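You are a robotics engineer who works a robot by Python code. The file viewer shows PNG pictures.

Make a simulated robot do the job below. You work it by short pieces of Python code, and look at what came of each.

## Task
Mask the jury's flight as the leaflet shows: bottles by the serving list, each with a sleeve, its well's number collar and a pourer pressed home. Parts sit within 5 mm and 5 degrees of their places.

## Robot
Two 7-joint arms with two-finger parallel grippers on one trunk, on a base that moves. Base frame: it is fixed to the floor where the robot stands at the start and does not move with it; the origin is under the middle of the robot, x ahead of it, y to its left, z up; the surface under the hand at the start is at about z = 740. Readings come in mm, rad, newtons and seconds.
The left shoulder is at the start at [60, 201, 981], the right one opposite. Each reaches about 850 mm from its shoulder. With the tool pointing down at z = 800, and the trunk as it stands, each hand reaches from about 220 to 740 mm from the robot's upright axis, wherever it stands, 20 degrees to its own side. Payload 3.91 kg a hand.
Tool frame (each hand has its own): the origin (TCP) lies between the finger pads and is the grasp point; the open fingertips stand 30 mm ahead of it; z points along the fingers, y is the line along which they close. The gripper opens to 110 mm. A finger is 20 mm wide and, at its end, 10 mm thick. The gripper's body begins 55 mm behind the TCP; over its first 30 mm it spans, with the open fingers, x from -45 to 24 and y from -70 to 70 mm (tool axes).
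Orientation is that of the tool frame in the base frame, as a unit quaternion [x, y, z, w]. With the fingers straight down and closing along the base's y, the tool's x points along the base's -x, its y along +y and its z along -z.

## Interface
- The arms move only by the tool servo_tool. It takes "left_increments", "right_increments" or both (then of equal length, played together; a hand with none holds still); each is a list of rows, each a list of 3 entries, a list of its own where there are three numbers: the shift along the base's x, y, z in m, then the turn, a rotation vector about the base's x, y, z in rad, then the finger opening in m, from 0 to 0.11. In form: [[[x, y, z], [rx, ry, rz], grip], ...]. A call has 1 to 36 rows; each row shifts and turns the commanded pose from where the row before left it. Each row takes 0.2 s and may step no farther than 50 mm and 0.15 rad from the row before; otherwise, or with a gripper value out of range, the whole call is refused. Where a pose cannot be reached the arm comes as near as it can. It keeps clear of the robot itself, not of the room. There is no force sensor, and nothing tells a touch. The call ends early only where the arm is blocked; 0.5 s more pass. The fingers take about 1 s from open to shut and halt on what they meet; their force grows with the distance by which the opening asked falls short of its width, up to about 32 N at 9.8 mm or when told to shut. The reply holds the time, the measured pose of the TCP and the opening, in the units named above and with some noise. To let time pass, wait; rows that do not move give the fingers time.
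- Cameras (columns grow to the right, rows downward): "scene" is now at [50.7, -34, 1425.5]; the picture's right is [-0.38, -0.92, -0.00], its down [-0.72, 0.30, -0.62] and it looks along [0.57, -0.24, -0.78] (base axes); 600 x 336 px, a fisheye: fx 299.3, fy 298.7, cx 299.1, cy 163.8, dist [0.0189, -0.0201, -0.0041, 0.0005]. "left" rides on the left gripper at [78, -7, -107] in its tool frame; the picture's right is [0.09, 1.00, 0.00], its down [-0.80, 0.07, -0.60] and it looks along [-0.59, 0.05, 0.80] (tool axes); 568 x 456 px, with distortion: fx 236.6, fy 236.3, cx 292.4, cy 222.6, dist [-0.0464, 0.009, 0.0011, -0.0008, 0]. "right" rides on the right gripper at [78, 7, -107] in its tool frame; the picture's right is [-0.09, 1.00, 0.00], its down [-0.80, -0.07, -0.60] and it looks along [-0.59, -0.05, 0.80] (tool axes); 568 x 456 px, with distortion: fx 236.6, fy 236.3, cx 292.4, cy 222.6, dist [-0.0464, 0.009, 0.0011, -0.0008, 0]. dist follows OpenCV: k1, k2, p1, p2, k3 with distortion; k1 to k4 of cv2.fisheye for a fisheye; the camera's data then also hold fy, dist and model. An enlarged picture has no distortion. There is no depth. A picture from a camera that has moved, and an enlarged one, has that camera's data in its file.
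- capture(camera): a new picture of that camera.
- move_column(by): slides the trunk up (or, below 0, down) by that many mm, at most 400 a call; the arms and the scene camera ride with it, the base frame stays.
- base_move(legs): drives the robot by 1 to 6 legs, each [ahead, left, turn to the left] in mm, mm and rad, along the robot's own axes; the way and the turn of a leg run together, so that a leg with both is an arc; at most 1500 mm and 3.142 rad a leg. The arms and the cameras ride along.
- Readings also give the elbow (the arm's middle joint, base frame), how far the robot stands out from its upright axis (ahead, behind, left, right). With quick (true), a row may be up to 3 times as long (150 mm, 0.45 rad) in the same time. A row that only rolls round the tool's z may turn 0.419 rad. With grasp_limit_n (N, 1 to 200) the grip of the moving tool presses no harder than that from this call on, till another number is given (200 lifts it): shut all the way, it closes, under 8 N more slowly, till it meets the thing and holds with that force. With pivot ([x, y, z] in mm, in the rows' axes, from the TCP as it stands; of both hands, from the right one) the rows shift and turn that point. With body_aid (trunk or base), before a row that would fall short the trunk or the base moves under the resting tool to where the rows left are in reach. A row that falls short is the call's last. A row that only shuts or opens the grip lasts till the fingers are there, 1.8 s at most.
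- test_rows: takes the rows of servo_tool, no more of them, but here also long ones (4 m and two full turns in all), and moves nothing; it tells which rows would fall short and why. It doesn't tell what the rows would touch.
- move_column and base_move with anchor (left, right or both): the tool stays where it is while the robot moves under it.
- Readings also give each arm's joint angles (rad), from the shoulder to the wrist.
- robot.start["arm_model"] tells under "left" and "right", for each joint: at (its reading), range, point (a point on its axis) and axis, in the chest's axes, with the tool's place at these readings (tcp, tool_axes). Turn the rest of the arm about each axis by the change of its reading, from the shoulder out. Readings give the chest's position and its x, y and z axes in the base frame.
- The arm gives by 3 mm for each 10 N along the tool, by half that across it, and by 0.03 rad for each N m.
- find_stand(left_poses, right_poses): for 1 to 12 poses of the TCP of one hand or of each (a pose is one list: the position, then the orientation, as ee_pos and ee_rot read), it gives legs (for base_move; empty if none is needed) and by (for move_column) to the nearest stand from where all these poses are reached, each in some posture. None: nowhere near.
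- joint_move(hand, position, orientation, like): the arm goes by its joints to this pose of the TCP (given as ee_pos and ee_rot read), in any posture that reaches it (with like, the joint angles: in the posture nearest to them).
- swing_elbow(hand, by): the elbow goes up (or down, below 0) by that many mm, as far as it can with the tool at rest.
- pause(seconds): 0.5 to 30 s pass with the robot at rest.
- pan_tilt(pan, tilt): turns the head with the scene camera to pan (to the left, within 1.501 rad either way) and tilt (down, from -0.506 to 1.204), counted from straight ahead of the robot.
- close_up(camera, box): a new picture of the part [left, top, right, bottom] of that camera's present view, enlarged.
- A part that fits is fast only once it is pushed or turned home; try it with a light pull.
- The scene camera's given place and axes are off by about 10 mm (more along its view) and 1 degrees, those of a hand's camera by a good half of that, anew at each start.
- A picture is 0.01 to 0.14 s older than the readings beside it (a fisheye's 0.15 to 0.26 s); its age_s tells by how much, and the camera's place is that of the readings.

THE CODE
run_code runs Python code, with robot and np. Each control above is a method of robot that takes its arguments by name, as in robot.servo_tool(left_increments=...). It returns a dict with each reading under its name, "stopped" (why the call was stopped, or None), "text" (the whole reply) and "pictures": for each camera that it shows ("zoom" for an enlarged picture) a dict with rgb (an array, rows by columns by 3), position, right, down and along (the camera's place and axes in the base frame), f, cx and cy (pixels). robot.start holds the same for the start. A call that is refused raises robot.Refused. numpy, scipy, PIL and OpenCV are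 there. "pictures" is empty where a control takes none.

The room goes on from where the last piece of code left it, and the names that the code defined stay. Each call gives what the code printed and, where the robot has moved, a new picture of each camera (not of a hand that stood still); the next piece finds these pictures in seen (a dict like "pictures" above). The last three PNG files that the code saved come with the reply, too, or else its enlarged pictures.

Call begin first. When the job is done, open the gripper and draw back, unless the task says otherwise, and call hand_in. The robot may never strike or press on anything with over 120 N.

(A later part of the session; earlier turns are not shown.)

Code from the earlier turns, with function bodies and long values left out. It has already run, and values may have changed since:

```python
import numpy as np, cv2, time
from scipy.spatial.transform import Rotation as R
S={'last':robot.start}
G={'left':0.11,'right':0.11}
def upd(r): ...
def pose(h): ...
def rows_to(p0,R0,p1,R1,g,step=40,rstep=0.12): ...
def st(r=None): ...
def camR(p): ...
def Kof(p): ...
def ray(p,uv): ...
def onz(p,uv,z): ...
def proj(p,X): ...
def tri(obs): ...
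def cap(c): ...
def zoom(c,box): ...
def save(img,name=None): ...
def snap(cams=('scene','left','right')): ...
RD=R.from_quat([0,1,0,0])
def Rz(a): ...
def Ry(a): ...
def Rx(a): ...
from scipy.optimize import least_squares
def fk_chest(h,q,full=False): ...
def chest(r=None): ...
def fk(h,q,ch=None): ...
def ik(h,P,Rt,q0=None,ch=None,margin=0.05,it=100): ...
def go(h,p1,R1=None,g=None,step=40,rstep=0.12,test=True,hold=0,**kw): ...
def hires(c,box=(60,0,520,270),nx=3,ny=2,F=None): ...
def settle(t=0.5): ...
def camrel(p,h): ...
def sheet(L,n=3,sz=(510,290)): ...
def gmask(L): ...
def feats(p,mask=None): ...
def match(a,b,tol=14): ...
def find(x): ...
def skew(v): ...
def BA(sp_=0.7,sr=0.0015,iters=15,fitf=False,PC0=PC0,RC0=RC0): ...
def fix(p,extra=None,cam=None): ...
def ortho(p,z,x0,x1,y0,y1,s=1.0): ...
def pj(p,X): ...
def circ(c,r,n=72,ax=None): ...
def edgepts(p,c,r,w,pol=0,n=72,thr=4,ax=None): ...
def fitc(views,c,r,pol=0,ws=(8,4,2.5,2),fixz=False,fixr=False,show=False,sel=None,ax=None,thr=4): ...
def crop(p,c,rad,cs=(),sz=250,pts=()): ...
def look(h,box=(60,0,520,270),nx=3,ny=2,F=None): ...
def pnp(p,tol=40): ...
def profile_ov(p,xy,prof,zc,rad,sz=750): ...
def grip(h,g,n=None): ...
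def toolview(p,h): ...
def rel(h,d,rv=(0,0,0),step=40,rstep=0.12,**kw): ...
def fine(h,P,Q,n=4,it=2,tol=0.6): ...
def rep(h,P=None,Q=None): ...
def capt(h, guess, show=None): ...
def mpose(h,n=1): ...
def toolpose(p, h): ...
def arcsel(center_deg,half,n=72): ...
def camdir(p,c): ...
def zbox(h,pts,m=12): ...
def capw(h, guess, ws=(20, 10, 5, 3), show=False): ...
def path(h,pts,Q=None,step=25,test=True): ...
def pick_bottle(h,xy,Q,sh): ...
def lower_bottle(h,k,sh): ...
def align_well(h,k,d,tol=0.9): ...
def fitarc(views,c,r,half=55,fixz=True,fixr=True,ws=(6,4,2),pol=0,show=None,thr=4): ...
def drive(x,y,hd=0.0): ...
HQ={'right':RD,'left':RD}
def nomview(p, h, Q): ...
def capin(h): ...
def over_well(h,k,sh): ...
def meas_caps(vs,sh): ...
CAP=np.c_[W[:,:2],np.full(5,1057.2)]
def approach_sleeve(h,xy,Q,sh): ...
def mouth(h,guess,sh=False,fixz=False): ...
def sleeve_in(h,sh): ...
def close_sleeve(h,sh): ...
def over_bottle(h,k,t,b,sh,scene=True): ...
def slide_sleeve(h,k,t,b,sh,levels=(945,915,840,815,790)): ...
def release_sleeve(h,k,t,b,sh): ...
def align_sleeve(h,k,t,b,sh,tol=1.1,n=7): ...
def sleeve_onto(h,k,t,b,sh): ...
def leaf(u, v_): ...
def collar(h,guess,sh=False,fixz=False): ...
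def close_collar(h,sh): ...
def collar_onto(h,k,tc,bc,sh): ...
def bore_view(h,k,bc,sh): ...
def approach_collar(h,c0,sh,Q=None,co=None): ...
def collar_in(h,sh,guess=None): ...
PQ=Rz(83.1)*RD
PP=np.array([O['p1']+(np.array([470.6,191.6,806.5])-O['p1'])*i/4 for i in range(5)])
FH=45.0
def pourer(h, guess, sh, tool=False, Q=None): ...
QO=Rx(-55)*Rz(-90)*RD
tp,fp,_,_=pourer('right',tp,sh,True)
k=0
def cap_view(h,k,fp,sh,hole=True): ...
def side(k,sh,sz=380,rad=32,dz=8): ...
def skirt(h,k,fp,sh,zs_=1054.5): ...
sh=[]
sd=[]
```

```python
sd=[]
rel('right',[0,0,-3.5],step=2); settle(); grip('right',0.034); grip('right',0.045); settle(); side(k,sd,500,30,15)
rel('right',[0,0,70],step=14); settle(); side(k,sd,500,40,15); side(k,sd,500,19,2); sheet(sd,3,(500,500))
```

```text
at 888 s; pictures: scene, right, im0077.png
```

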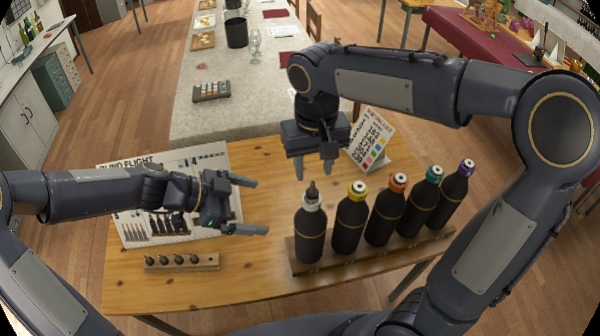

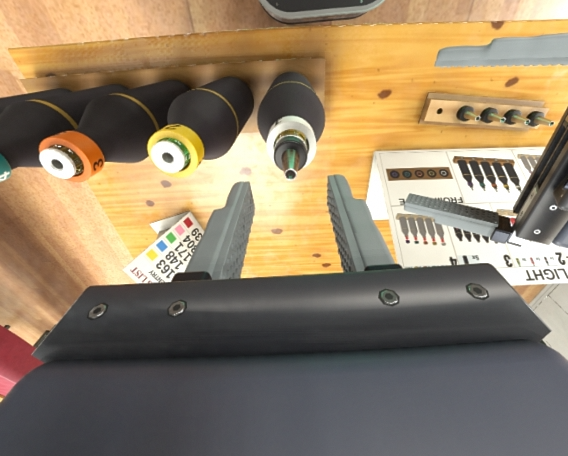

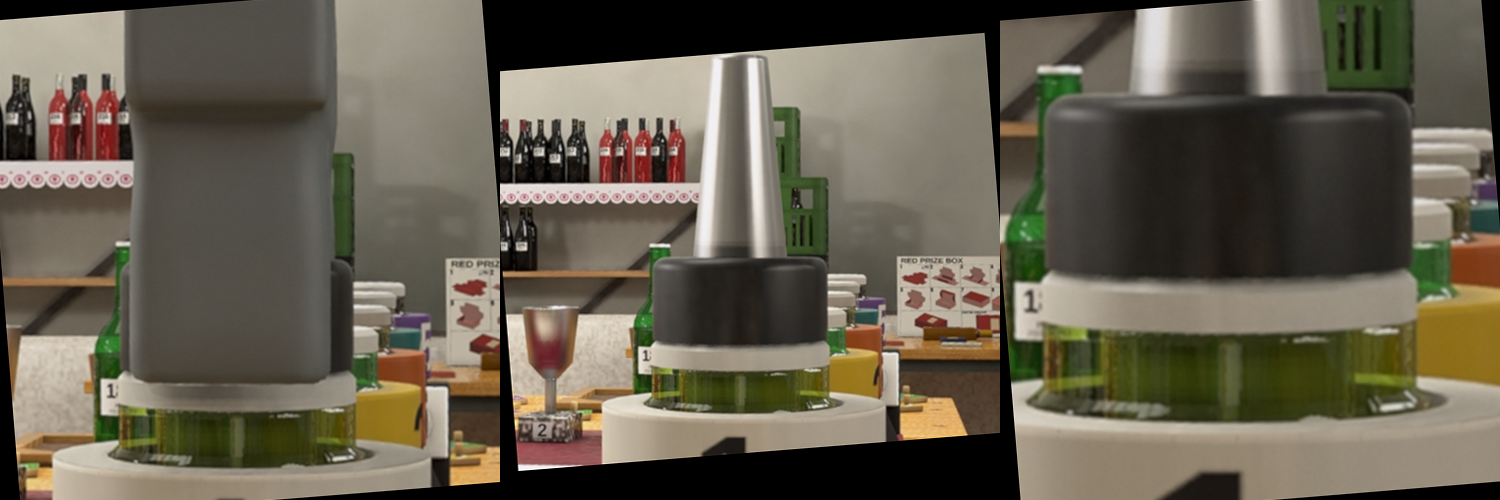

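```python
def fetch_pourer(i,sh):
    h='right'; drive(0,200); upd(robot.pan_tilt(pan=-0.1,tilt=1.0)); G[h]=0.045
    path(h,[([PP[i][0]-20,PP[i][1]-10,1000],Rz(50)*RD),([*PP[i][:2],850],PQ)],step=25); settle()
    t,fb,p,Rt=pourer(h,PP[i],sh); assert np.abs(fb-PP[i])[:2].max()<4 and np.abs(fb-t)[:2].max()<2
    rel(h,[*(fb[:2]-p[:2]),812-p[2]],(PQ*R.from_matrix(Rt).inv()).as_rotvec(),step=10); settle()
    t,fb,p,Rt=pourer(h,PP[i],sh); assert np.abs(fb-p)[:2].max()<5
    rel(h,[*(fb[:2]-p[:2]),794.5-p[2]],step=5); settle()
    for j in range(5):
        t,fb,p,Rt=pourer(h,PP[i],sh); d=np.r_[fb[:2]-p[:2],793.7-p[2]]; print('off',d)
        if np.abs(d[:2]).max()<1.0 and abs(d[2])<1.3: break
        assert np.abs(d).max()<6; rel(h,0.75*d); settle()
    grip(h,0.034); grip(h,0.0,n=200); settle(); rep(h); assert 24<S['last'][h+'_width']<30
    rel(h,[0,0,24],step=3); p,_=pose(h)
    path(h,[([p[0],p[1],900],PQ),([400,0,1180],RD)],step=25); settle()
    return pourer_in(h,sh)
def pourer_in(h,sh,g=(0,0,12.5)):
    # free the height by the flange's known radius
    z=nomview(fix(zoom(h,[250,160,345,262]),cam=h),h,HQ[h]); g=np.array(g,float)
    f=fitc([z],g,3.72,pol=1,fixr=True,fixz=True,ws=(25,15,7,4)); f=fitc([z],f[0][:3],3.72,pol=1,fixr=True,ws=(4,3,2))
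    b_=fitarc([z],f[0][:3]-[0,0,FH],14.1,75,pol=1,ws=(14,7,4,2))
    sh.append(crop(z,g-[0,0,25],32,[(f[0][:3],3.72),(b_[0][:3],14.1)],380)); print('in hand: spout',f,'flange',b_)
    return f[0][:3],b_[0][:3]
def hover_pourer(k,fp,sh):
    h='right'; drive(0,CAP[k][1]+150); upd(robot.pan_tilt(pan=-0.25,tilt=0.85))
    path(h,[[*(CAP[k][:2]-fp[:2]),1178],[*(CAP[k][:2]-fp[:2]),1136]],RD,step=15); settle()
    z,hc,tip,rv=cap_view(h,k,fp,sh); d,zt,rv=skirt(h,k,fp,sh); assert np.abs(d).max()<6 and np.abs(hc[:2]-tip[:2]-d).max()<1.2
    rel(h,[*d,1063.5-zt],-0.7*rv,step=6); settle()
    for j in range(8):
        d,zt,rv=skirt(h,k,fp,sh)
        if np.linalg.norm(d)<0.7 and zt<1063.5: return True,zt
        assert np.abs(d).max()<5; rel(h,[*(0.8*d),0.7*(1061.5-zt)]); settle()
    return False,zt
sh=[]; k=1; CAP[1][:2]=[397,-408]; CAP[2][:2]=[392.6,-513]; CAP[3][:2]=[388.7,-618.2]; CAP[4][:2]=[383.6,-724]
try:
    path('left',[([400,-100,1130],QO),([330,130,1200],RD)],step=25); path('right',[[400,-300,1185]],RD)
    tp,fp=fetch_pourer(1,sh); ok,zt=hover_pourer(k,fp,sh); print(ok,zt)
finally: sheet(sh[:1]+sh[-7:],4,(380,380))
```

```text
base [2.0, 208.8, -0.001] [3.6, 209.8, 1139.8] None []
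  spout (array([451.81,  42.68, 806.51,   3.68]), 0.23, 71) flange (array([451.81,  42.74, 761.51,  14.06]), 0.25, 64)
  spout (array([452.79,  41.92, 806.51,   3.67]), 0.24, 72) flange (array([452.77,  41.93, 761.51,  14.07]), 0.24, 55)
  spout (array([452.41,  44.58, 806.51,   3.74]), 0.12, 72) flange (array([452.32,  44.2 , 761.51,  14.21]), 0.25, 55)
off [ 0.8   0.96 -1.66]
  spout (array([451.87,  43.7 , 806.51,   3.77]), 0.02, 71) flange (array([451.72,  42.87, 761.51,  14.28]), 0.23, 55)
off [-0.    0.03 -1.93]
  spout (array([452.23,  43.9 , 806.51,   3.74]), 0.18, 71) flange (array([452.18,  43.46, 761.51,  14.21]), 0.25, 56)
off [0.22 0.45 0.53]
right [453.7  42.  792.3] w 26.3  q [-0.    1.1  -0.06  1.75 -0.83  0.41 -0.69]
in hand: spout (array([-0.2 ,  0.39, 14.18,  3.72]), 0.17, 60) flange (array([ -0.55,   0.27, -30.82,  14.1 ]), 0.19, 44)
base [-2.8, -262.5, -0.005] [1.0, -263.0, 1139.5] None []
tip z 1092.7 hole-CAP [-0.5  -0.64] (0.24, 80) => move [-0.15 -0.51] tilt [0.66 0.51 1.51]
tip z 1092.7 skirt-CAP [-0.29 -0.64] (0.35, 51) => move [ 0.06 -0.51] tilt [0.66 0.51 1.51]
tip z 1062.6 skirt-CAP [ 0.17 -0.83] (0.38, 50) => move [-1.03 -0.98] tilt [ 1.36 -1.07  2.51]
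tip z 1061.3 skirt-CAP [-0.31 -0.03] (0.41, 50) => move [-0.29 -0.46] tilt [ 1.56 -0.3   3.08]
True 1061.2885898669222
at 925 s; pictures: scene, right, left, im0078.png
```

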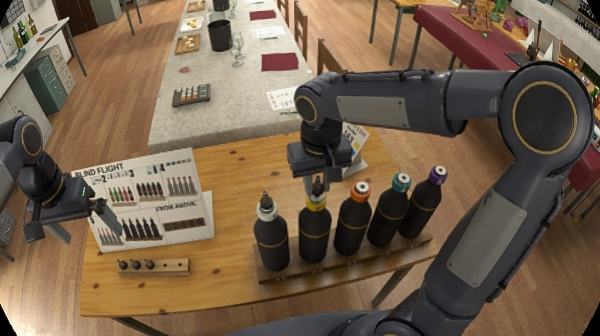

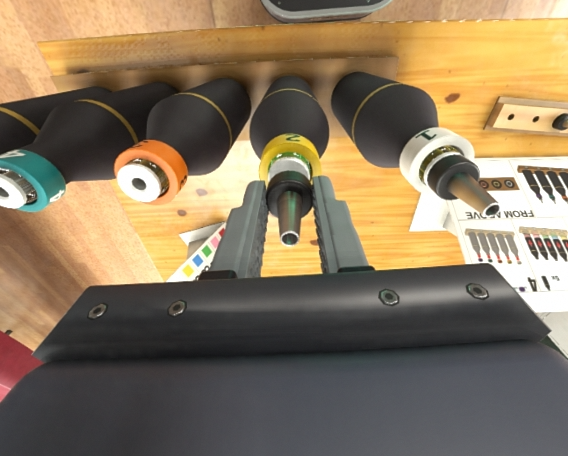

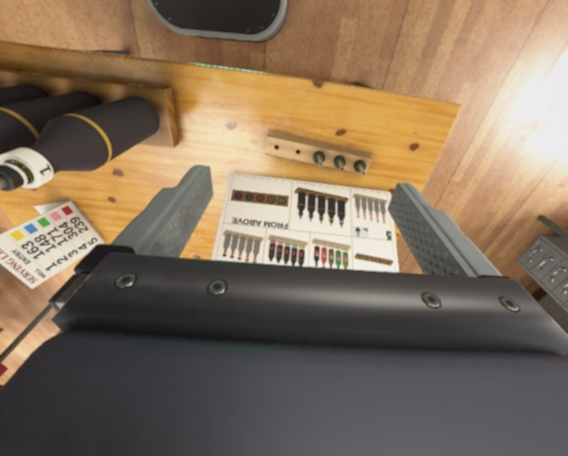

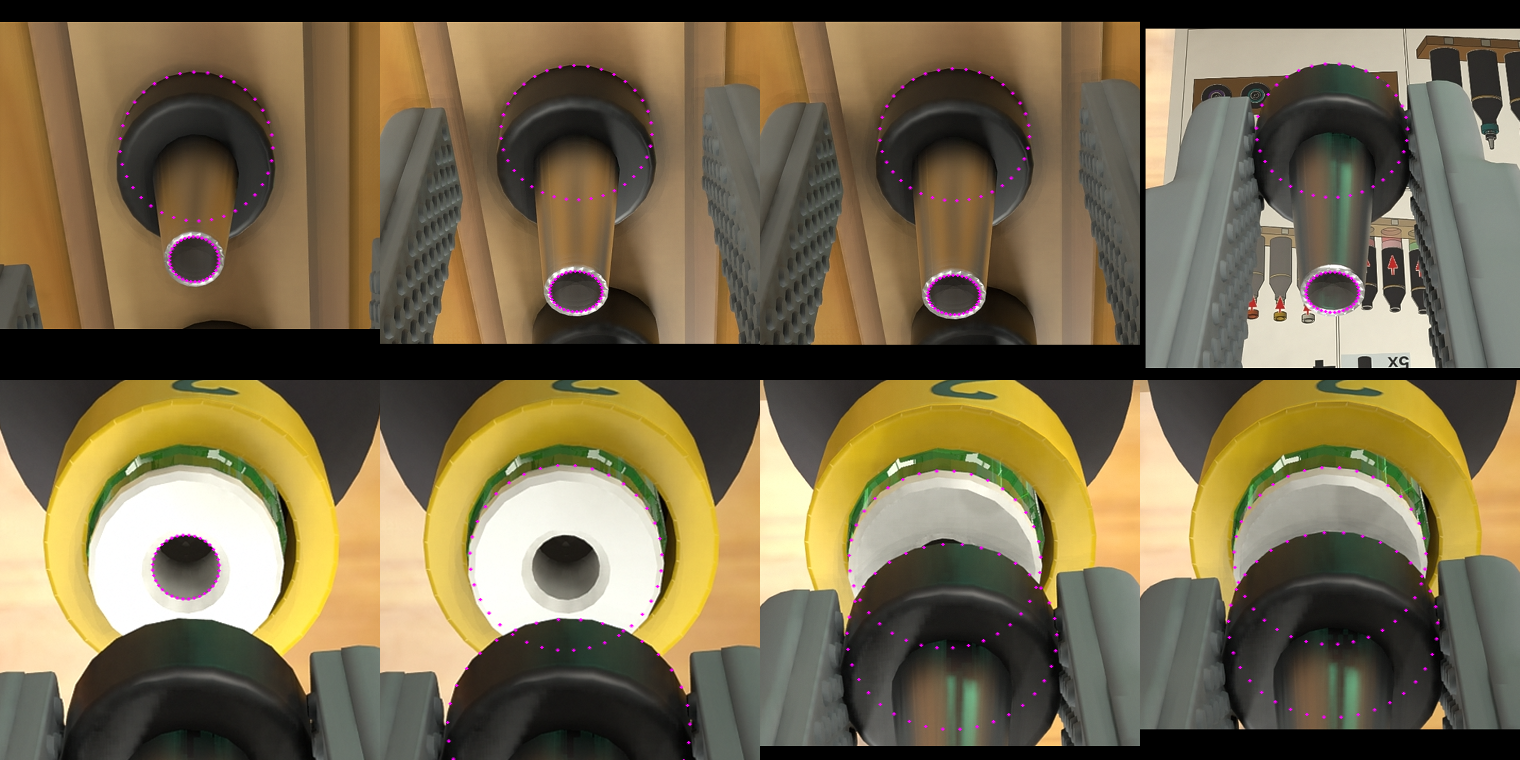

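```python
def gap(h,fp,g0,sh,tp=None):
    z=nomview(fix(zoom(h,[250,140,330,204]),cam=h),h,HQ[h]); x=np.r_[fp[:2],fp[2]-3.8-g0]
    for w in (16,8,4,3):
        q,nr,ok=edgepts(z,x,14.3,w,-1,n=144); ok&=arcsel(camdir(z,x),45,144)
        s=least_squares(lambda y:((pj(z,circ([x[0],y[1],y[0]],14.3,144))-q)*nr).sum(1)[ok],[x[2],x[1]],loss='cauchy',f_scale=1.0); x[2],x[1]=s.x
    g=fp[2]-3.8-x[2]; sh.append(crop(z,fp+[-6,0,-3],22,[(x,14.3)],300))
    print('gap %.2f'%g,'dy %.2f'%(x[1]-fp[1]),'n',ok.sum(),'res %.2f'%np.median(np.abs(s.fun)),'tcp',S['last'][h+'_ee_pos']); return g
def press_pourer(k,tp,fp,zt,sh):
    h='right'
    rel(h,[0,0,1052-zt],step=2); settle(); g=gap(h,fp,7.7,sh); t2,_=pourer_in(h,[],tp)
    if not(5<g<10.5) or np.abs(t2-tp).max()>1.2: print('check');return False
    rel(h,[0,0,3-g],step=2); settle(); g=gap(h,fp,3,sh)
    if not(1.2<g<5): print('check');return False
    rel(h,[0,0,-g-7],step=2); settle(); g1=gap(h,fp,0,sh); t2,_=pourer_in(h,[],tp)
    if abs(g1)>1.3: print('not home');return False
    rel(h,[0,0,7+2.3],step=2); settle(); g2=gap(h,fp,g1,sh)
    if g2-g1>0.6: print('loose');return False
    rel(h,[0,0,-3.5],step=2); settle(); gap(h,fp,g1,sh); grip(h,0.034); grip(h,0.045); settle(); rel(h,[0,0,90],step=15); settle()
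    return True
sh=[]
try: print(press_pourer(k,tp,fp,zt,sh))
finally: sheet(sh,5,(300,300))
```

```text
gap 9.01 dy 0.09 n 36 res 0.49 tcp [397.0, -408.5, 1097.7]
in hand: spout (array([-0.11,  0.38, 14.08,  3.72]), 0.24, 62) flange (array([ -0.51,   0.3 , -30.92,  14.1 ]), 0.24, 58)
gap 3.01 dy -0.04 n 36 res 0.46 tcp [397.2, -408.9, 1091.4]
gap 0.29 dy 0.02 n 36 res 0.45 tcp [398.1, -409.8, 1087.8]
in hand: spout (array([-0.07,  0.36, 14.1 ,  3.72]), 0.19, 60) flange (array([ -0.5,   0.3, -30.9,  14.1]), 0.18, 48)
gap 0.31 dy 0.02 n 36 res 0.49 tcp [396.8, -409.5, 1088.2]
gap 0.29 dy 0.02 n 36 res 0.47 tcp [396.8, -408.9, 1088.1]
True
at 938 s; pictures: scene, right, im0079.png
```

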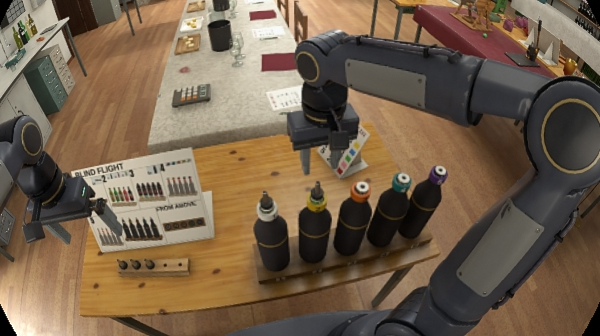

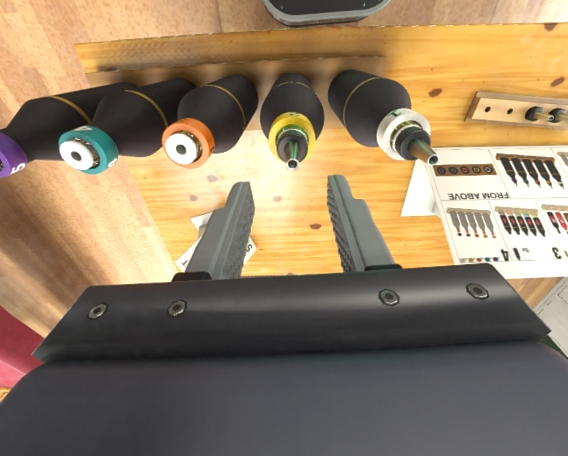

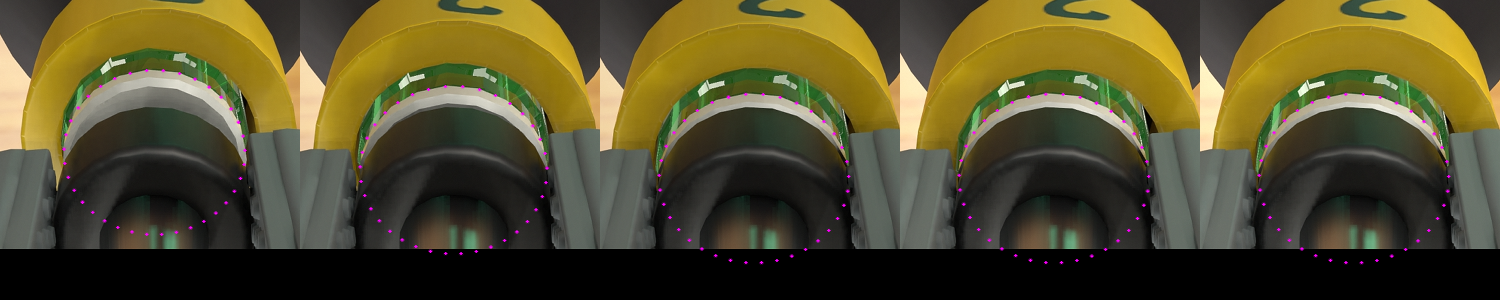

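```python
def do_pourer(k):
    global tp,fp,zt
    sh=[]; s2=[]
    try:
        assert pose('right')[0][2]>1165
        tp,fp=fetch_pourer(k,sh); ok,zt=hover_pourer(k,fp,sh); print(ok,zt)
        if ok: print('DONE',press_pourer(k,tp,fp,zt,s2))
    finally: sheet(sh[-5:]+s2,5,(300,300))
do_pourer(2)
```

```text
base [2.8, 186.1, -0.009] [5.8, 186.6, 1139.1] None []
  spout (array([458.02,  92.06, 806.51,   3.71]), 0.23, 71) flange (array([457.97,  92.02, 761.51,  14.15]), 0.25, 55)
  spout (array([458.37,  92.05, 806.51,   3.71]), 0.04, 71) flange (array([458.38,  91.85, 761.51,  14.1 ]), 0.23, 59)
  spout (array([457.76,  92.67, 806.51,   3.77]), 0.24, 71) flange (array([457.59,  91.99, 761.51,  14.24]), 0.24, 56)
off [ 1.26  1.4  -0.74]
  spout (array([458.85,  92.39, 806.51,   3.72]), 0.23, 70) flange (array([458.81,  92.08, 761.51,  14.14]), 0.25, 56)
off [-0.73 -0.52  1.05]
right [458.8  91.3 793.6] w 26.3  q [-0.13  1.18  0.01  1.69 -0.87  0.47 -0.51]
in hand: spout (array([ 0.4 ,  0.19, 13.51,  3.72]), 0.24, 61) flange (array([ -0.23,   0.29, -31.49,  14.1 ]), 0.2, 50)
base [5.2, -352.0, -0.004] [4.6, -353.9, 1140.9] None []
tip z 1090.4 hole-CAP [-0.63  0.32] (0.0, 80) => move [-1.45 -0.46] tilt [-4.36  3.61  4.77]
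tip z 1090.4 skirt-CAP [-0.32  0.32] (0.27, 49) => move [-1.14 -0.46] tilt [-4.36  3.61  4.77]
tip z 1065.1 skirt-CAP [-0.13  0.08] (0.47, 51) => move [0.56 0.51] tilt [ 2.96 -3.25 -3.15]
tip z 1062.0 skirt-CAP [ 0.38 -0.32] (0.48, 51) => move [ 0.98 -1.13] tilt [ 0.9  -5.14 -2.6 ]
tip z 1060.7 skirt-CAP [0.39 0.81] (0.48, 52) => move [0.   0.56] tilt [ 1.49 -5.02 -1.99]
True 1060.6922854395846
gap 10.58 dy 0.47 n 36 res 0.49 tcp [393.7, -513.3, 1098.5]
in hand: spout (array([ 0.54,  0.19, 13.35,  3.72]), 0.21, 63) flange (array([ -0.15,   0.3 , -31.65,  14.1 ]), 0.22, 59)
check
DONE False
at 971 s; pictures: scene, right, left, im0080.png
```

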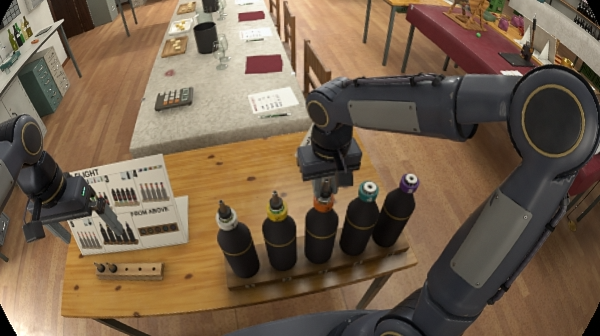

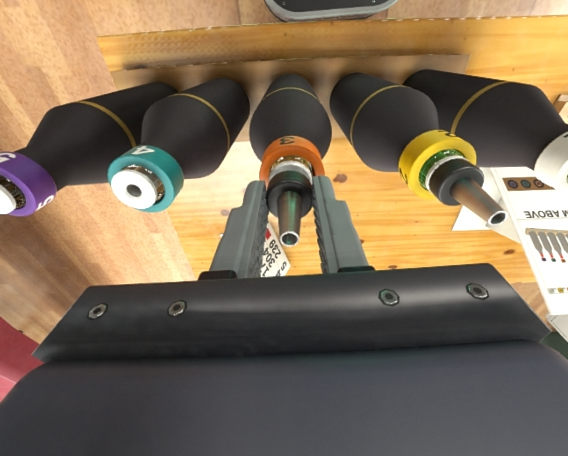

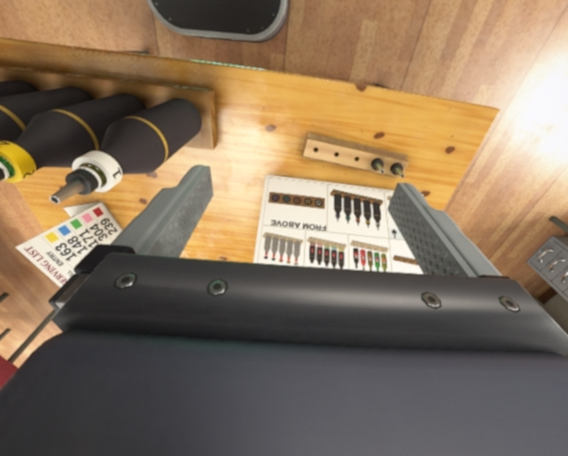

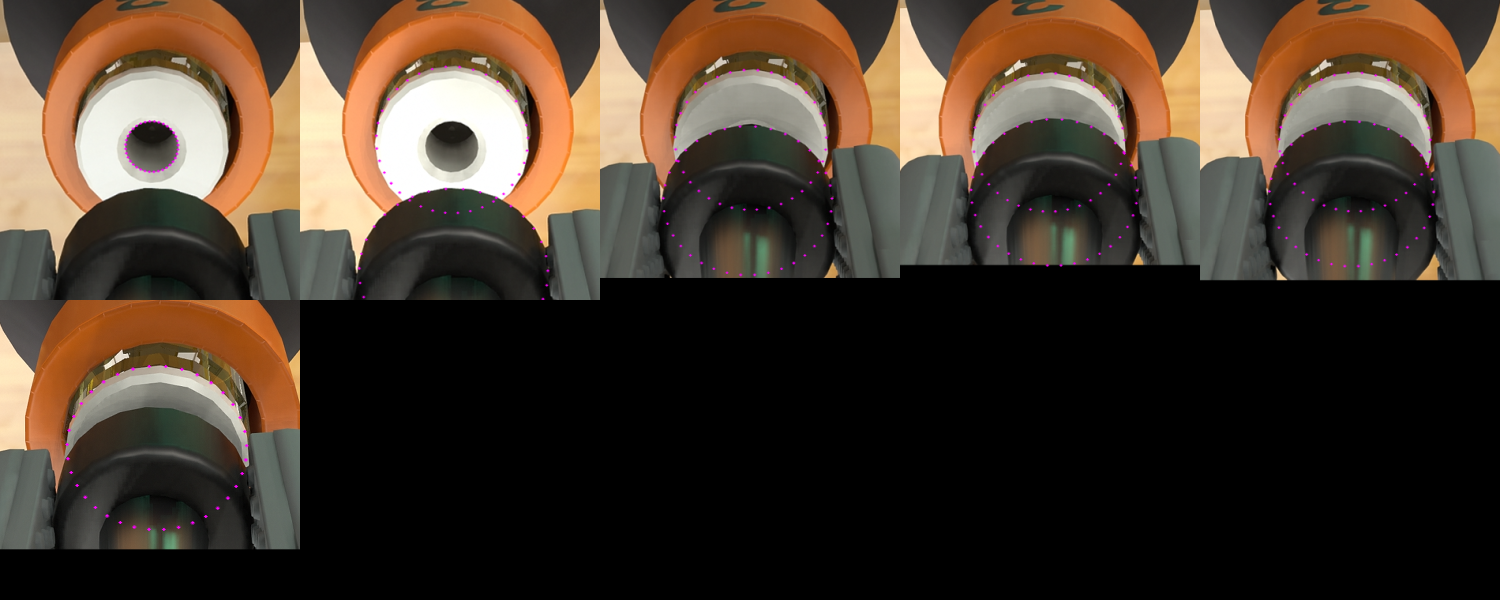

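```python
def finish_pourer(k,tp,fp,g,sh):
    h='right'
    for j in range(4):
        if g<4.5: break
        dz=max(3-g,-4.5); rel(h,[0,0,dz],step=2); settle(); g_=gap(h,fp,g+dz,sh)
        if g-g_<-0.35*dz: print('stuck'); return False
        g=g_
    rel(h,[0,0,-g-7],step=2); settle(); g1=gap(h,fp,0,sh); t2,_=pourer_in(h,[],tp)
    if abs(g1)>1.3: print('not home');return False
    rel(h,[0,0,7+2.3],step=2); settle(); g2=gap(h,fp,g1,sh)
    if g2-g1>0.6: print('loose');return False
    rel(h,[0,0,-3.5],step=2); settle(); gap(h,fp,g1,sh); grip(h,0.034); grip(h,0.045); settle(); rel(h,[0,0,90],step=15); settle()
    return True
def press_pourer(k,tp,fp,zt,sh):
    h='right'
    rel(h,[0,0,1052-zt],step=2); settle(); g=gap(h,fp,7.7,sh); t2,_=pourer_in(h,[],tp)
    if not(5<g<11.3) or np.abs(t2-tp).max()>1.2: print('check');return False
    return finish_pourer(k,tp,fp,g,sh)
sh=[]
try: print(finish_pourer(2,tp,fp,10.58,sh))
finally: sheet(sh,5,(300,300))
```

```text
gap 4.68 dy 0.48 n 36 res 0.51 tcp [393.6, -515.3, 1093.0]
gap 3.93 dy 0.48 n 36 res 0.53 tcp [393.3, -514.6, 1091.4]
gap 0.37 dy 0.03 n 36 res 0.51 tcp [392.8, -514.6, 1088.6]
in hand: spout (array([ 0.52,  0.24, 13.4 ,  3.72]), 0.17, 61) flange (array([ -0.17,   0.3 , -31.6 ,  14.1 ]), 0.23, 50)
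gap 0.37 dy 0.04 n 36 res 0.53 tcp [392.2, -514.6, 1088.5]
gap 0.37 dy 0.03 n 36 res 0.51 tcp [393.2, -514.6, 1088.6]
True
at 983 s; pictures: scene, right, im0081.png
```

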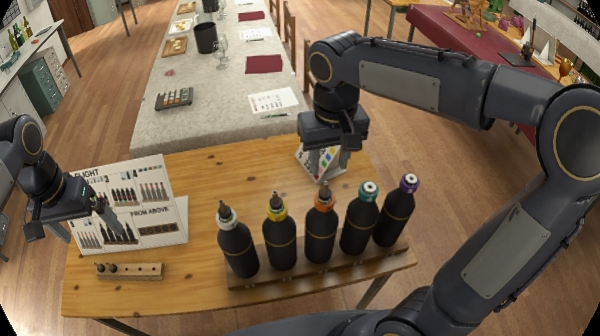

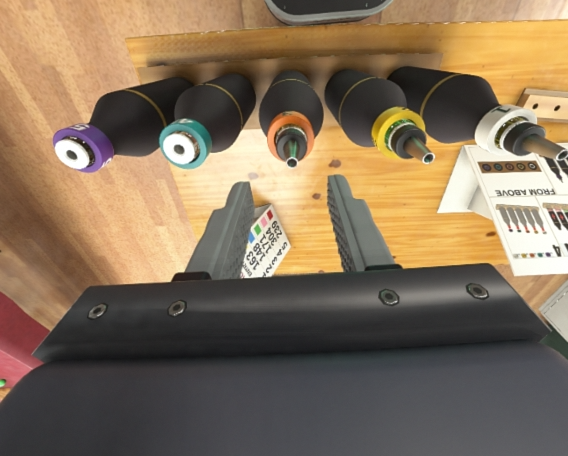

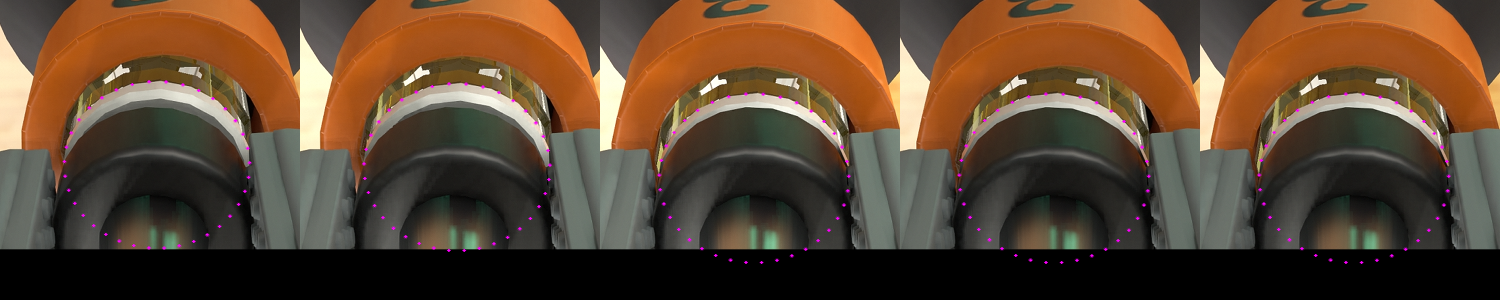

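```python
do_pourer(3)
```

```text
base [-0.7, 178.0, -0.005] [-2.7, 178.7, 1140.6] None []
  spout (array([463.9 , 142.16, 806.5 ,   3.72]), 0.23, 71) flange (array([463.89, 142.01, 761.5 ,  14.18]), 0.25, 62)
  spout (array([462.99, 141.47, 806.5 ,   3.72]), 0.22, 72) flange (array([462.92, 141.18, 761.5 ,  14.18]), 0.25, 57)
  spout (array([463.03, 143.86, 806.5 ,   3.8 ]), 0.24, 72) flange (array([462.81, 142.99, 761.5 ,  14.37]), 0.25, 57)
off [-0.06  0.75 -2.46]
  spout (array([464.79, 142.6 , 806.5 ,   3.78]), 0.21, 72) flange (array([464.68, 141.83, 761.5 ,  14.32]), 0.27, 57)
off [-0.51 -0.74 -0.37]
right [464.7 143.2 794.2] w 26.2  q [-0.2   1.25  0.08  1.56 -0.84  0.57 -0.47]
in hand: spout (array([-1.83,  0.38, 13.57,  3.72]), 0.05, 60) flange (array([ -2.34,   0.27, -31.43,  14.1 ]), 0.24, 49)
base [0.1, -481.0, 0.004] [2.0, -478.4, 1139.8] None []
tip z 1090.6 hole-CAP [-0.18  0.44] (0.13, 80) => move [-0.1  -1.31] tilt [ 2.47 -1.51 -3.74]
tip z 1090.6 skirt-CAP [0.11 0.45] (0.33, 46) => move [ 0.19 -1.3 ] tilt [ 2.47 -1.51 -3.74]
tip z 1063.6 skirt-CAP [-0.37 -0.44] (0.38, 47) => move [-0.4   2.21] tilt [ 1.78 -1.57 -4.91]
tip z 1062.0 skirt-CAP [-0.17  0.35] (0.4, 50) => move [0.11 0.2 ] tilt [ 1.46 -1.47 -2.91]
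True 1061.9679300418525
gap 8.77 dy 0.37 n 36 res 0.49 tcp [391.9, -618.2, 1097.9]
in hand: spout (array([-1.83,  0.37, 13.58,  3.72]), 0.07, 60) flange (array([ -2.35,   0.28, -31.42,  14.1 ]), 0.24, 56)
gap 3.26 dy 0.19 n 35 res 0.50 tcp [392.0, -617.9, 1093.1]
gap 0.36 dy 0.02 n 36 res 0.47 tcp [391.1, -618.6, 1088.2]
in hand: spout (array([-1.73,  0.36, 13.46,  3.72]), 0.04, 61) flange (array([ -2.29,   0.28, -31.54,  14.1 ]), 0.24, 57)
gap 3.11 dy -0.01 n 36 res 0.50 tcp [390.8, -618.3, 1092.9]
loose
DONE False
at 1023 s; pictures: scene, right, left, im0082.png
```

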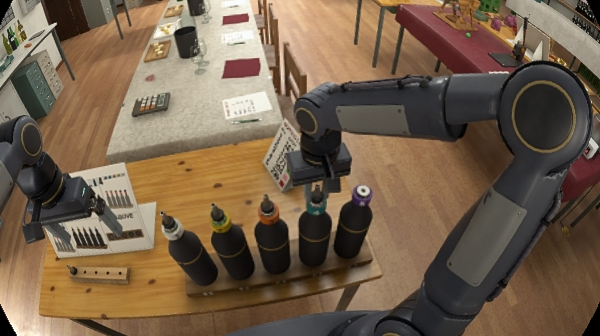

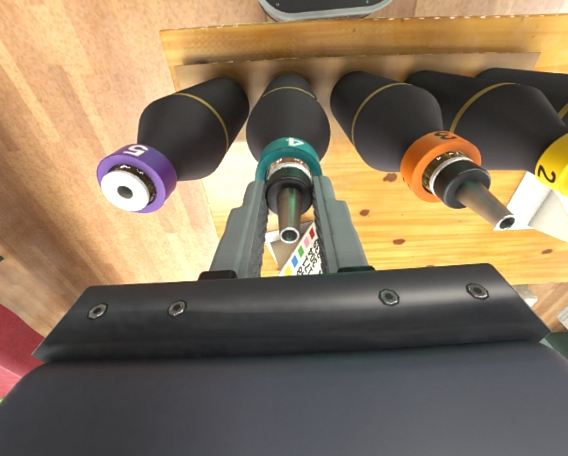

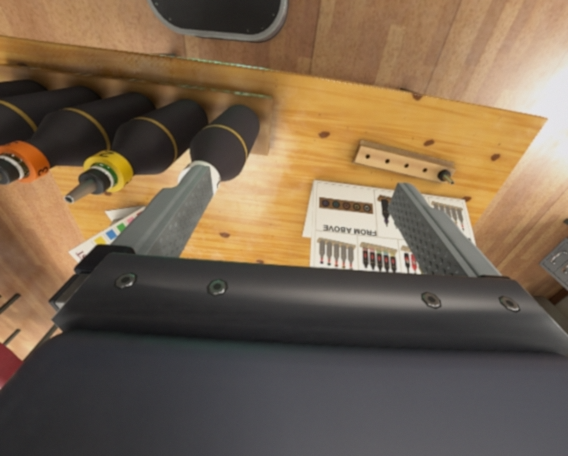

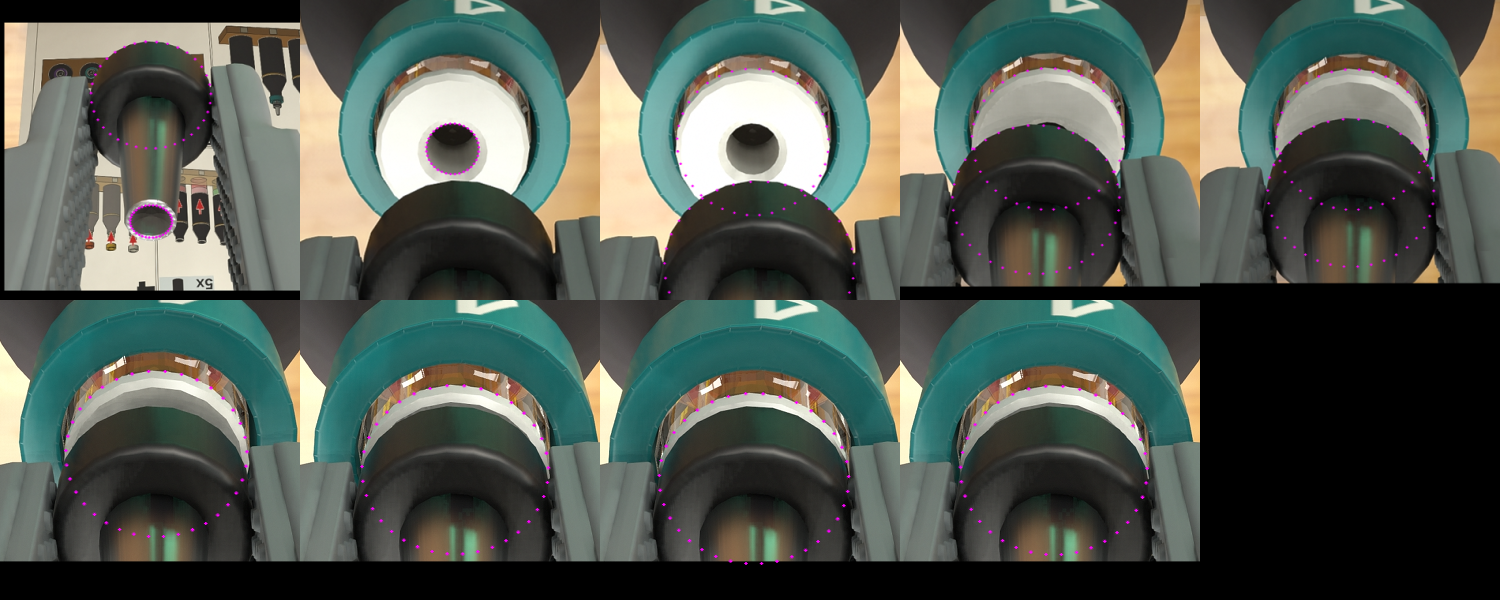

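```python
def hz(h,sh,g=None):
    z=nomview(fix(zoom(h,[243,128,337,203]),cam=h),h,HQ[h]); g=np.r_[fp[:2],fp[2]-11] if g is None else g
    f=fitarc([z],g,22.48,85,ws=(14,8,4)); f=fitarc([z],f[0][:3],22.48,88,fixz=False,ws=(8,5,3,3),thr=2)
    sh.append(crop(z,f[0][:3]+[-5,0,0],28,[(f[0][:3],22.48)],300)); return f
def nb(h,k,sh):
    # hand height from the two neighbours' collars (their spacing in the picture), in the tool frame
    out=[]
    for j in (k-1,k+1):
        c0=np.r_[CAP[j][:2],1048.6]; z=zbox(h,circ(c0,27),3); p,Rt=toolpose(z,h); s=z['f']/np.linalg.norm(z['position']-c0)
        f=fitarc([z],c0,22.48,100,ws=(2.5*s,1.2*s,4,3)); sh.append(crop(z,c0,32,[(f[0][:3],22.48)],300))
        out.append(((f[0][:3]-z['position'])/(z['position'][2]-1048.6)))
    return np.linalg.norm(out[0][:2]-out[1][:2])
sh=[]; log=[]
def meas(tag):
    s=[]; g=gap('right',fp,log[-1][1] if log else 3,s); f=hz('right',s); a_=nb('right',3,s); log.append((tag,g,f[0][2],211.2/a_)); print('   ',tag,'collar z',f[0][:3],f[1:],'nb height %.2f'%(211.2/a_)); return s
sh+=meas('start')
for dz in (-2,-2,-2):
    rel('right',[0,0,dz],step=2); settle(); s=meas(dz)
sh+=s; sheet(sh,4,(300,300))
```

```text
gap 3.11 dy -0.01 n 36 res 0.50 tcp [390.8, -618.3, 1092.9]
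    start collar z [ -1.55  -0.15 -43.66] (0.52, 60) nb height 141.70
gap 1.05 dy -0.37 n 36 res 0.49 tcp [391.1, -617.6, 1089.4]
    -2 collar z [ -1.89  -0.44 -41.09] (0.5, 64) nb height 139.25
gap 0.36 dy 0.01 n 36 res 0.46 tcp [391.8, -617.1, 1089.6]
    -2 collar z [ -2.31  -0.35 -39.98] (0.45, 65) nb height 137.97
gap 0.35 dy -0.00 n 35 res 0.49 tcp [392.1, -617.1, 1089.6]
    -2 collar z [ -2.32  -0.3  -40.03] (0.49, 63) nb height 137.98
at 1026 s; pictures: scene, right, im0083.png
```

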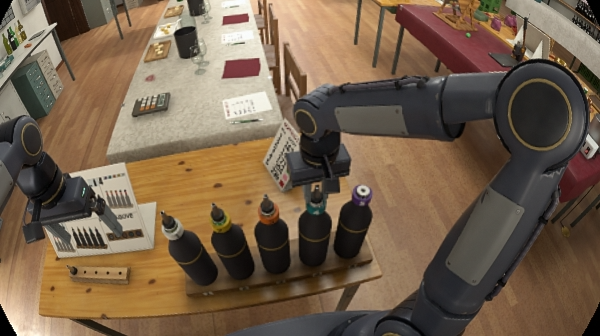

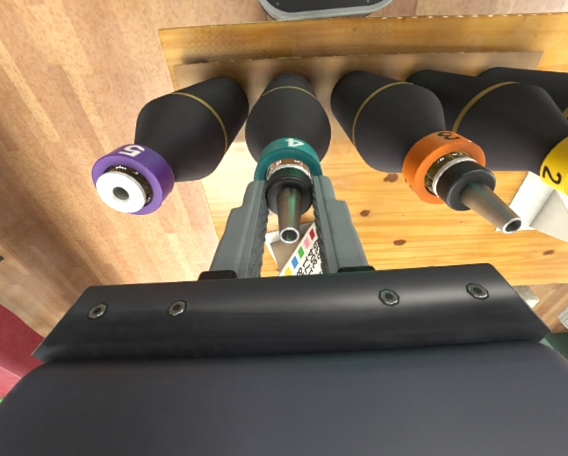

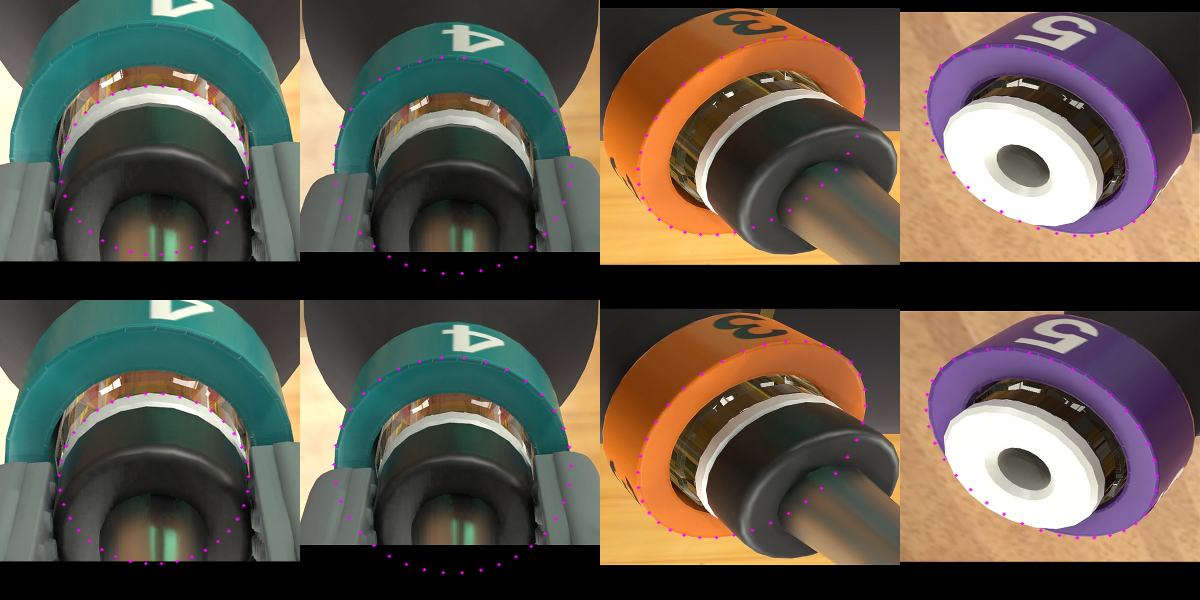

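```python
sh=[]
for dz in (-5,6,2,1.4):
    rel('right',[0,0,dz],step=1.5); settle(); s=meas(dz); sh.append(s[0])
sheet(sh,4,(300,300))
```

```text
gap 0.34 dy 0.00 n 36 res 0.48 tcp [391.6, -618.5, 1088.7]
    -5 collar z [ -2.65   0.26 -39.93] (0.47, 64) nb height 137.88
gap 0.35 dy 0.01 n 36 res 0.46 tcp [391.4, -618.2, 1088.7]
    6 collar z [ -2.41  -0.02 -39.89] (0.51, 64) nb height 137.97
gap 0.35 dy 0.01 n 36 res 0.47 tcp [391.4, -617.9, 1088.8]
    2 collar z [ -2.36  -0.25 -40.05] (0.49, 65) nb height 138.19
gap 0.35 dy 0.00 n 35 res 0.47 tcp [391.5, -618.5, 1088.7]
    1.4 collar z [ -2.47   0.31 -39.93] (0.48, 62) nb height 138.22
at 1031 s; pictures: scene, im0084.png
```

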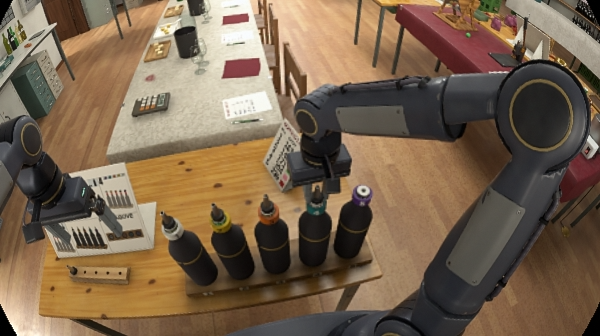

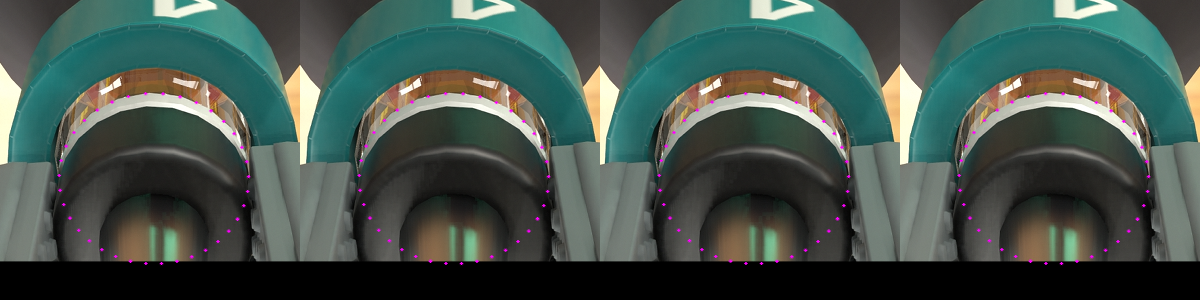

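```python
rel('right',[0,0,-3.3],step=1.5); settle(); gap('right',fp,0.3,[]); grip('right',0.034); grip('right',0.045); settle(); rel('right',[0,0,90],step=15); settle()
def finish_pourer(k,tp,fp,g,sh):
    h='right'
    for j in range(4):
        if g<4.5: break
        dz=max(3-g,-4.5); rel(h,[0,0,dz],step=2); settle(); g_=gap(h,fp,g+dz,sh)
        if g-g_<-0.35*dz: print('stuck'); return False
        g=g_
    z0=hz(h,[],np.r_[fp[:2],fp[2]-8.5-g])[0][2]; gg=fp[2]-8.55-z0; print('true gap',gg); assert abs(gg-g)<2.5
    rel(h,[0,0,-gg-7.3],step=2); settle(); g1=gap(h,fp,0,sh); z1=hz(h,[],np.r_[fp[:2],fp[2]-8.5])[0][2]; over=gg+7.3-(z1-z0); print('over-travel',over)
    if abs(g1)>1.3 or not 5.5<over<9: print('not home');return False
    rel(h,[0,0,over-0.5],step=1.5); settle(); rel(h,[0,0,2.5],step=1.3); settle(); g2=gap(h,fp,g1,sh)
    if g2-g1>0.4: print('loose');return False
    rel(h,[0,0,-3.2],step=1.6); settle(); gap(h,fp,g1,sh); grip(h,0.034); grip(h,0.045); settle(); rel(h,[0,0,90],step=15); settle()
    return True
do_pourer(4)
```

```text
gap 0.34 dy 0.02 n 36 res 0.49 tcp [391.7, -618.6, 1088.7]
base [1.2, 209.8, -0.009] [5.5, 214.7, 1139.9] None []
  spout (array([470.27, 190.98, 806.5 ,   3.71]), 0.23, 71) flange (array([470.21, 190.97, 761.5 ,  14.17]), 0.25, 59)
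  spout (array([471.06, 192.04, 806.5 ,   3.73]), 0.24, 71) flange (array([471.  , 191.66, 761.5 ,  14.19]), 0.25, 57)
  spout (array([471.26, 191.84, 806.5 ,   3.76]), 0.23, 71) flange (array([471.12, 191.35, 761.5 ,  14.22]), 0.25, 56)
off [ 0.05 -0.34 -1.63]
  spout (array([470.64, 191.03, 806.5 ,   3.72]), 0.24, 70) flange (array([470.55, 190.73, 761.5 ,  14.13]), 0.26, 57)
off [ 0.28 -0.43 -0.05]
right [471.1 190.9 792.4] w 26.6  q [-0.22  1.27  0.1   1.54 -0.85  0.59 -0.43]
in hand: spout (array([ 0.04,  0.17, 12.98,  3.72]), 0.04, 59) flange (array([ -0.16,   0.3 , -32.02,  14.1 ]), 0.23, 48)
base [15.1, -583.1, 0.004] [13.7, -581.1, 1140.5] None []
tip z 1089.6 hole-CAP [-1.56 -0.14] (0.25, 80) => move [0.67 0.83] tilt [0.89 4.26 1.54]
tip z 1089.6 skirt-CAP [-1.32 -0.15] (0.29, 45) => move [0.91 0.81] tilt [0.89 4.26 1.54]
tip z 1064.8 skirt-CAP [-0.5 -0.9] (0.29, 49) => move [0.99 0.52] tilt [-1.1  -1.98 -0.47]
tip z 1062.2 skirt-CAP [ 0.13 -0.1 ] (0.27, 52) => move [-0.78 -0.49] tilt [-2.05 -1.92  1.59]
tip z 1062.4 skirt-CAP [-0.16  0.6 ] (0.43, 50) => move [ 0.47 -0.27] tilt [-0.85 -3.65  0.22]
True 1062.3690386368473
gap 7.33 dy -0.38 n 36 res 0.49 tcp [385.3, -723.9, 1096.6]
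in hand: spout (array([-0.  ,  0.18, 13.05,  3.72]), 0.06, 59) flange (array([ -0.18,   0.31, -31.95,  14.1 ]), 0.25, 58)
gap 3.71 dy -0.39 n 36 res 0.50 tcp [384.6, -722.2, 1093.7]
true gap 3.7896814451707996
gap 0.35 dy 0.01 n 36 res 0.49 tcp [384.7, -722.7, 1089.9]
over-travel 6.903668144883699
gap 0.38 dy 0.02 n 36 res 0.48 tcp [384.3, -725.2, 1088.9]
gap 0.37 dy 0.02 n 36 res 0.50 tcp [384.4, -725.3, 1088.9]
DONE True
at 1085 s; pictures: scene, right, left, im0085.png
```

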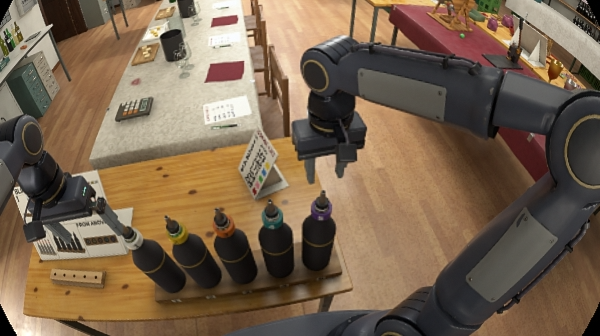

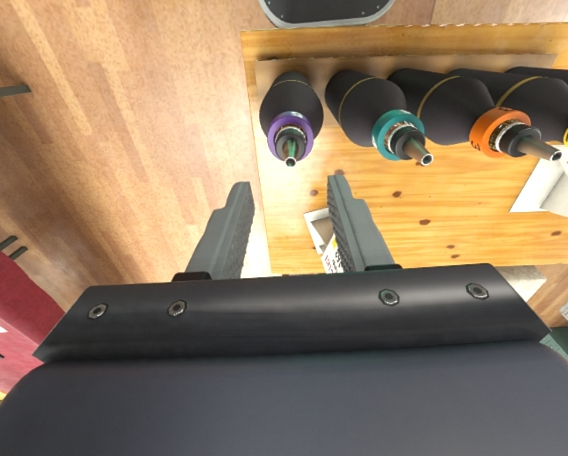

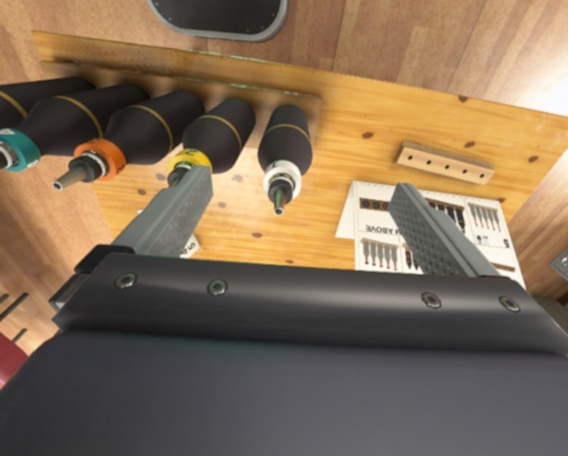

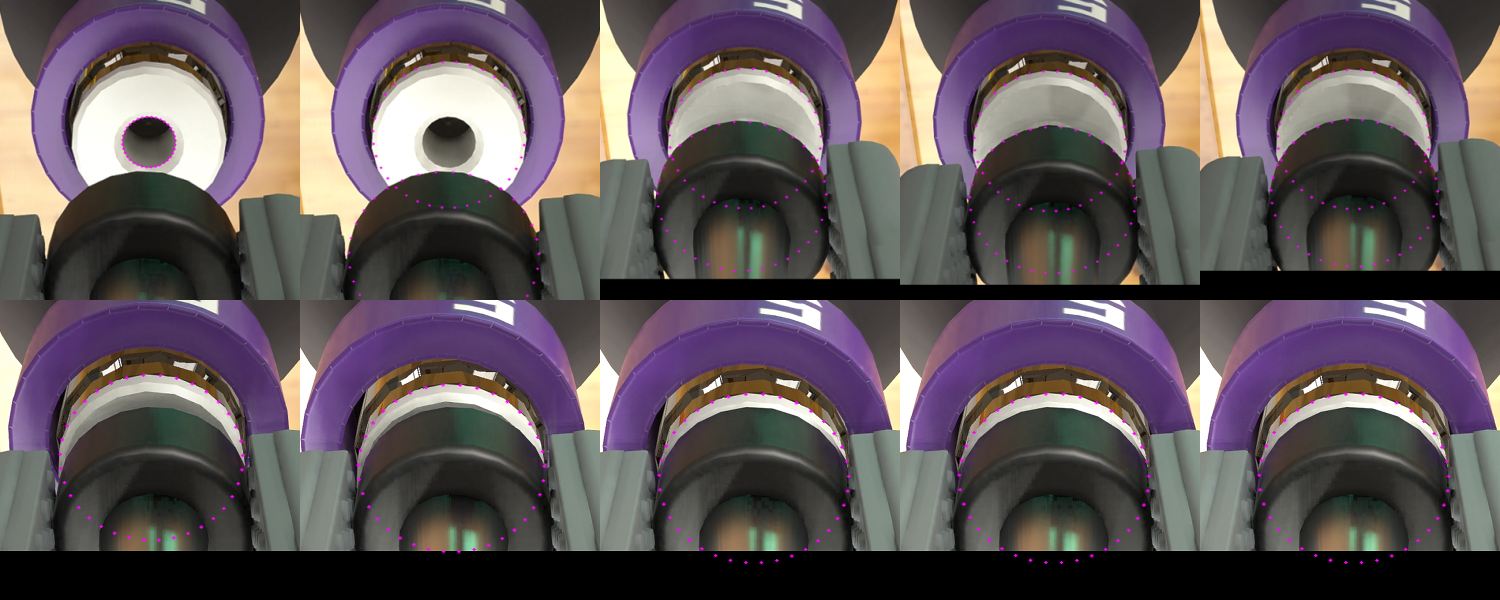

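```python
grip('right',0.11); path('right',[[380,-760,1200]],RD)
drive(-230,-330); upd(robot.pan_tilt(pan=-0.25,tilt=0.7))
QI=Ry(-45)*RD; ims=[]; FIN=[]
for y_,ks in [(-670,(4,3)),(-513,(2,)),(-355,(1,0))]:
    path('right',[([215,y_,1075],QI)],step=20); settle()
    for k in ks:
        c_=np.r_[CAP[k][:2],1058]; z=zbox('right',[c_+[0,42,50],c_+[0,-42,50],c_+[0,42,-50],c_+[0,-42,-50]],0); FIN.append(z)
        im=crop(z,c_,52,[(np.r_[CAP[k][:2],1103.3],4.5),(np.r_[CAP[k][:2],1048.6],22.5)],300); ims.append(im[::-1,::-1])
        im=crop(z,c_+[0,0,-5],28,[],300); ims.append(im[::-1,::-1])
ims=ims[::-1]; sheet(ims[1::2]+ims[0::2],5,(300,300))
path('right',[([170,-620,1180],RD)],step=20); settle()
s3=look('scene',(150,70,450,270),2,2); save(s3['rgb'])
```

```text
base [-224.7, -329.0, 0.003] [-223.2, -324.8, 1140.8] None []
at 1104 s; pictures: scene, right, left, im0086.png, im0087.png
```

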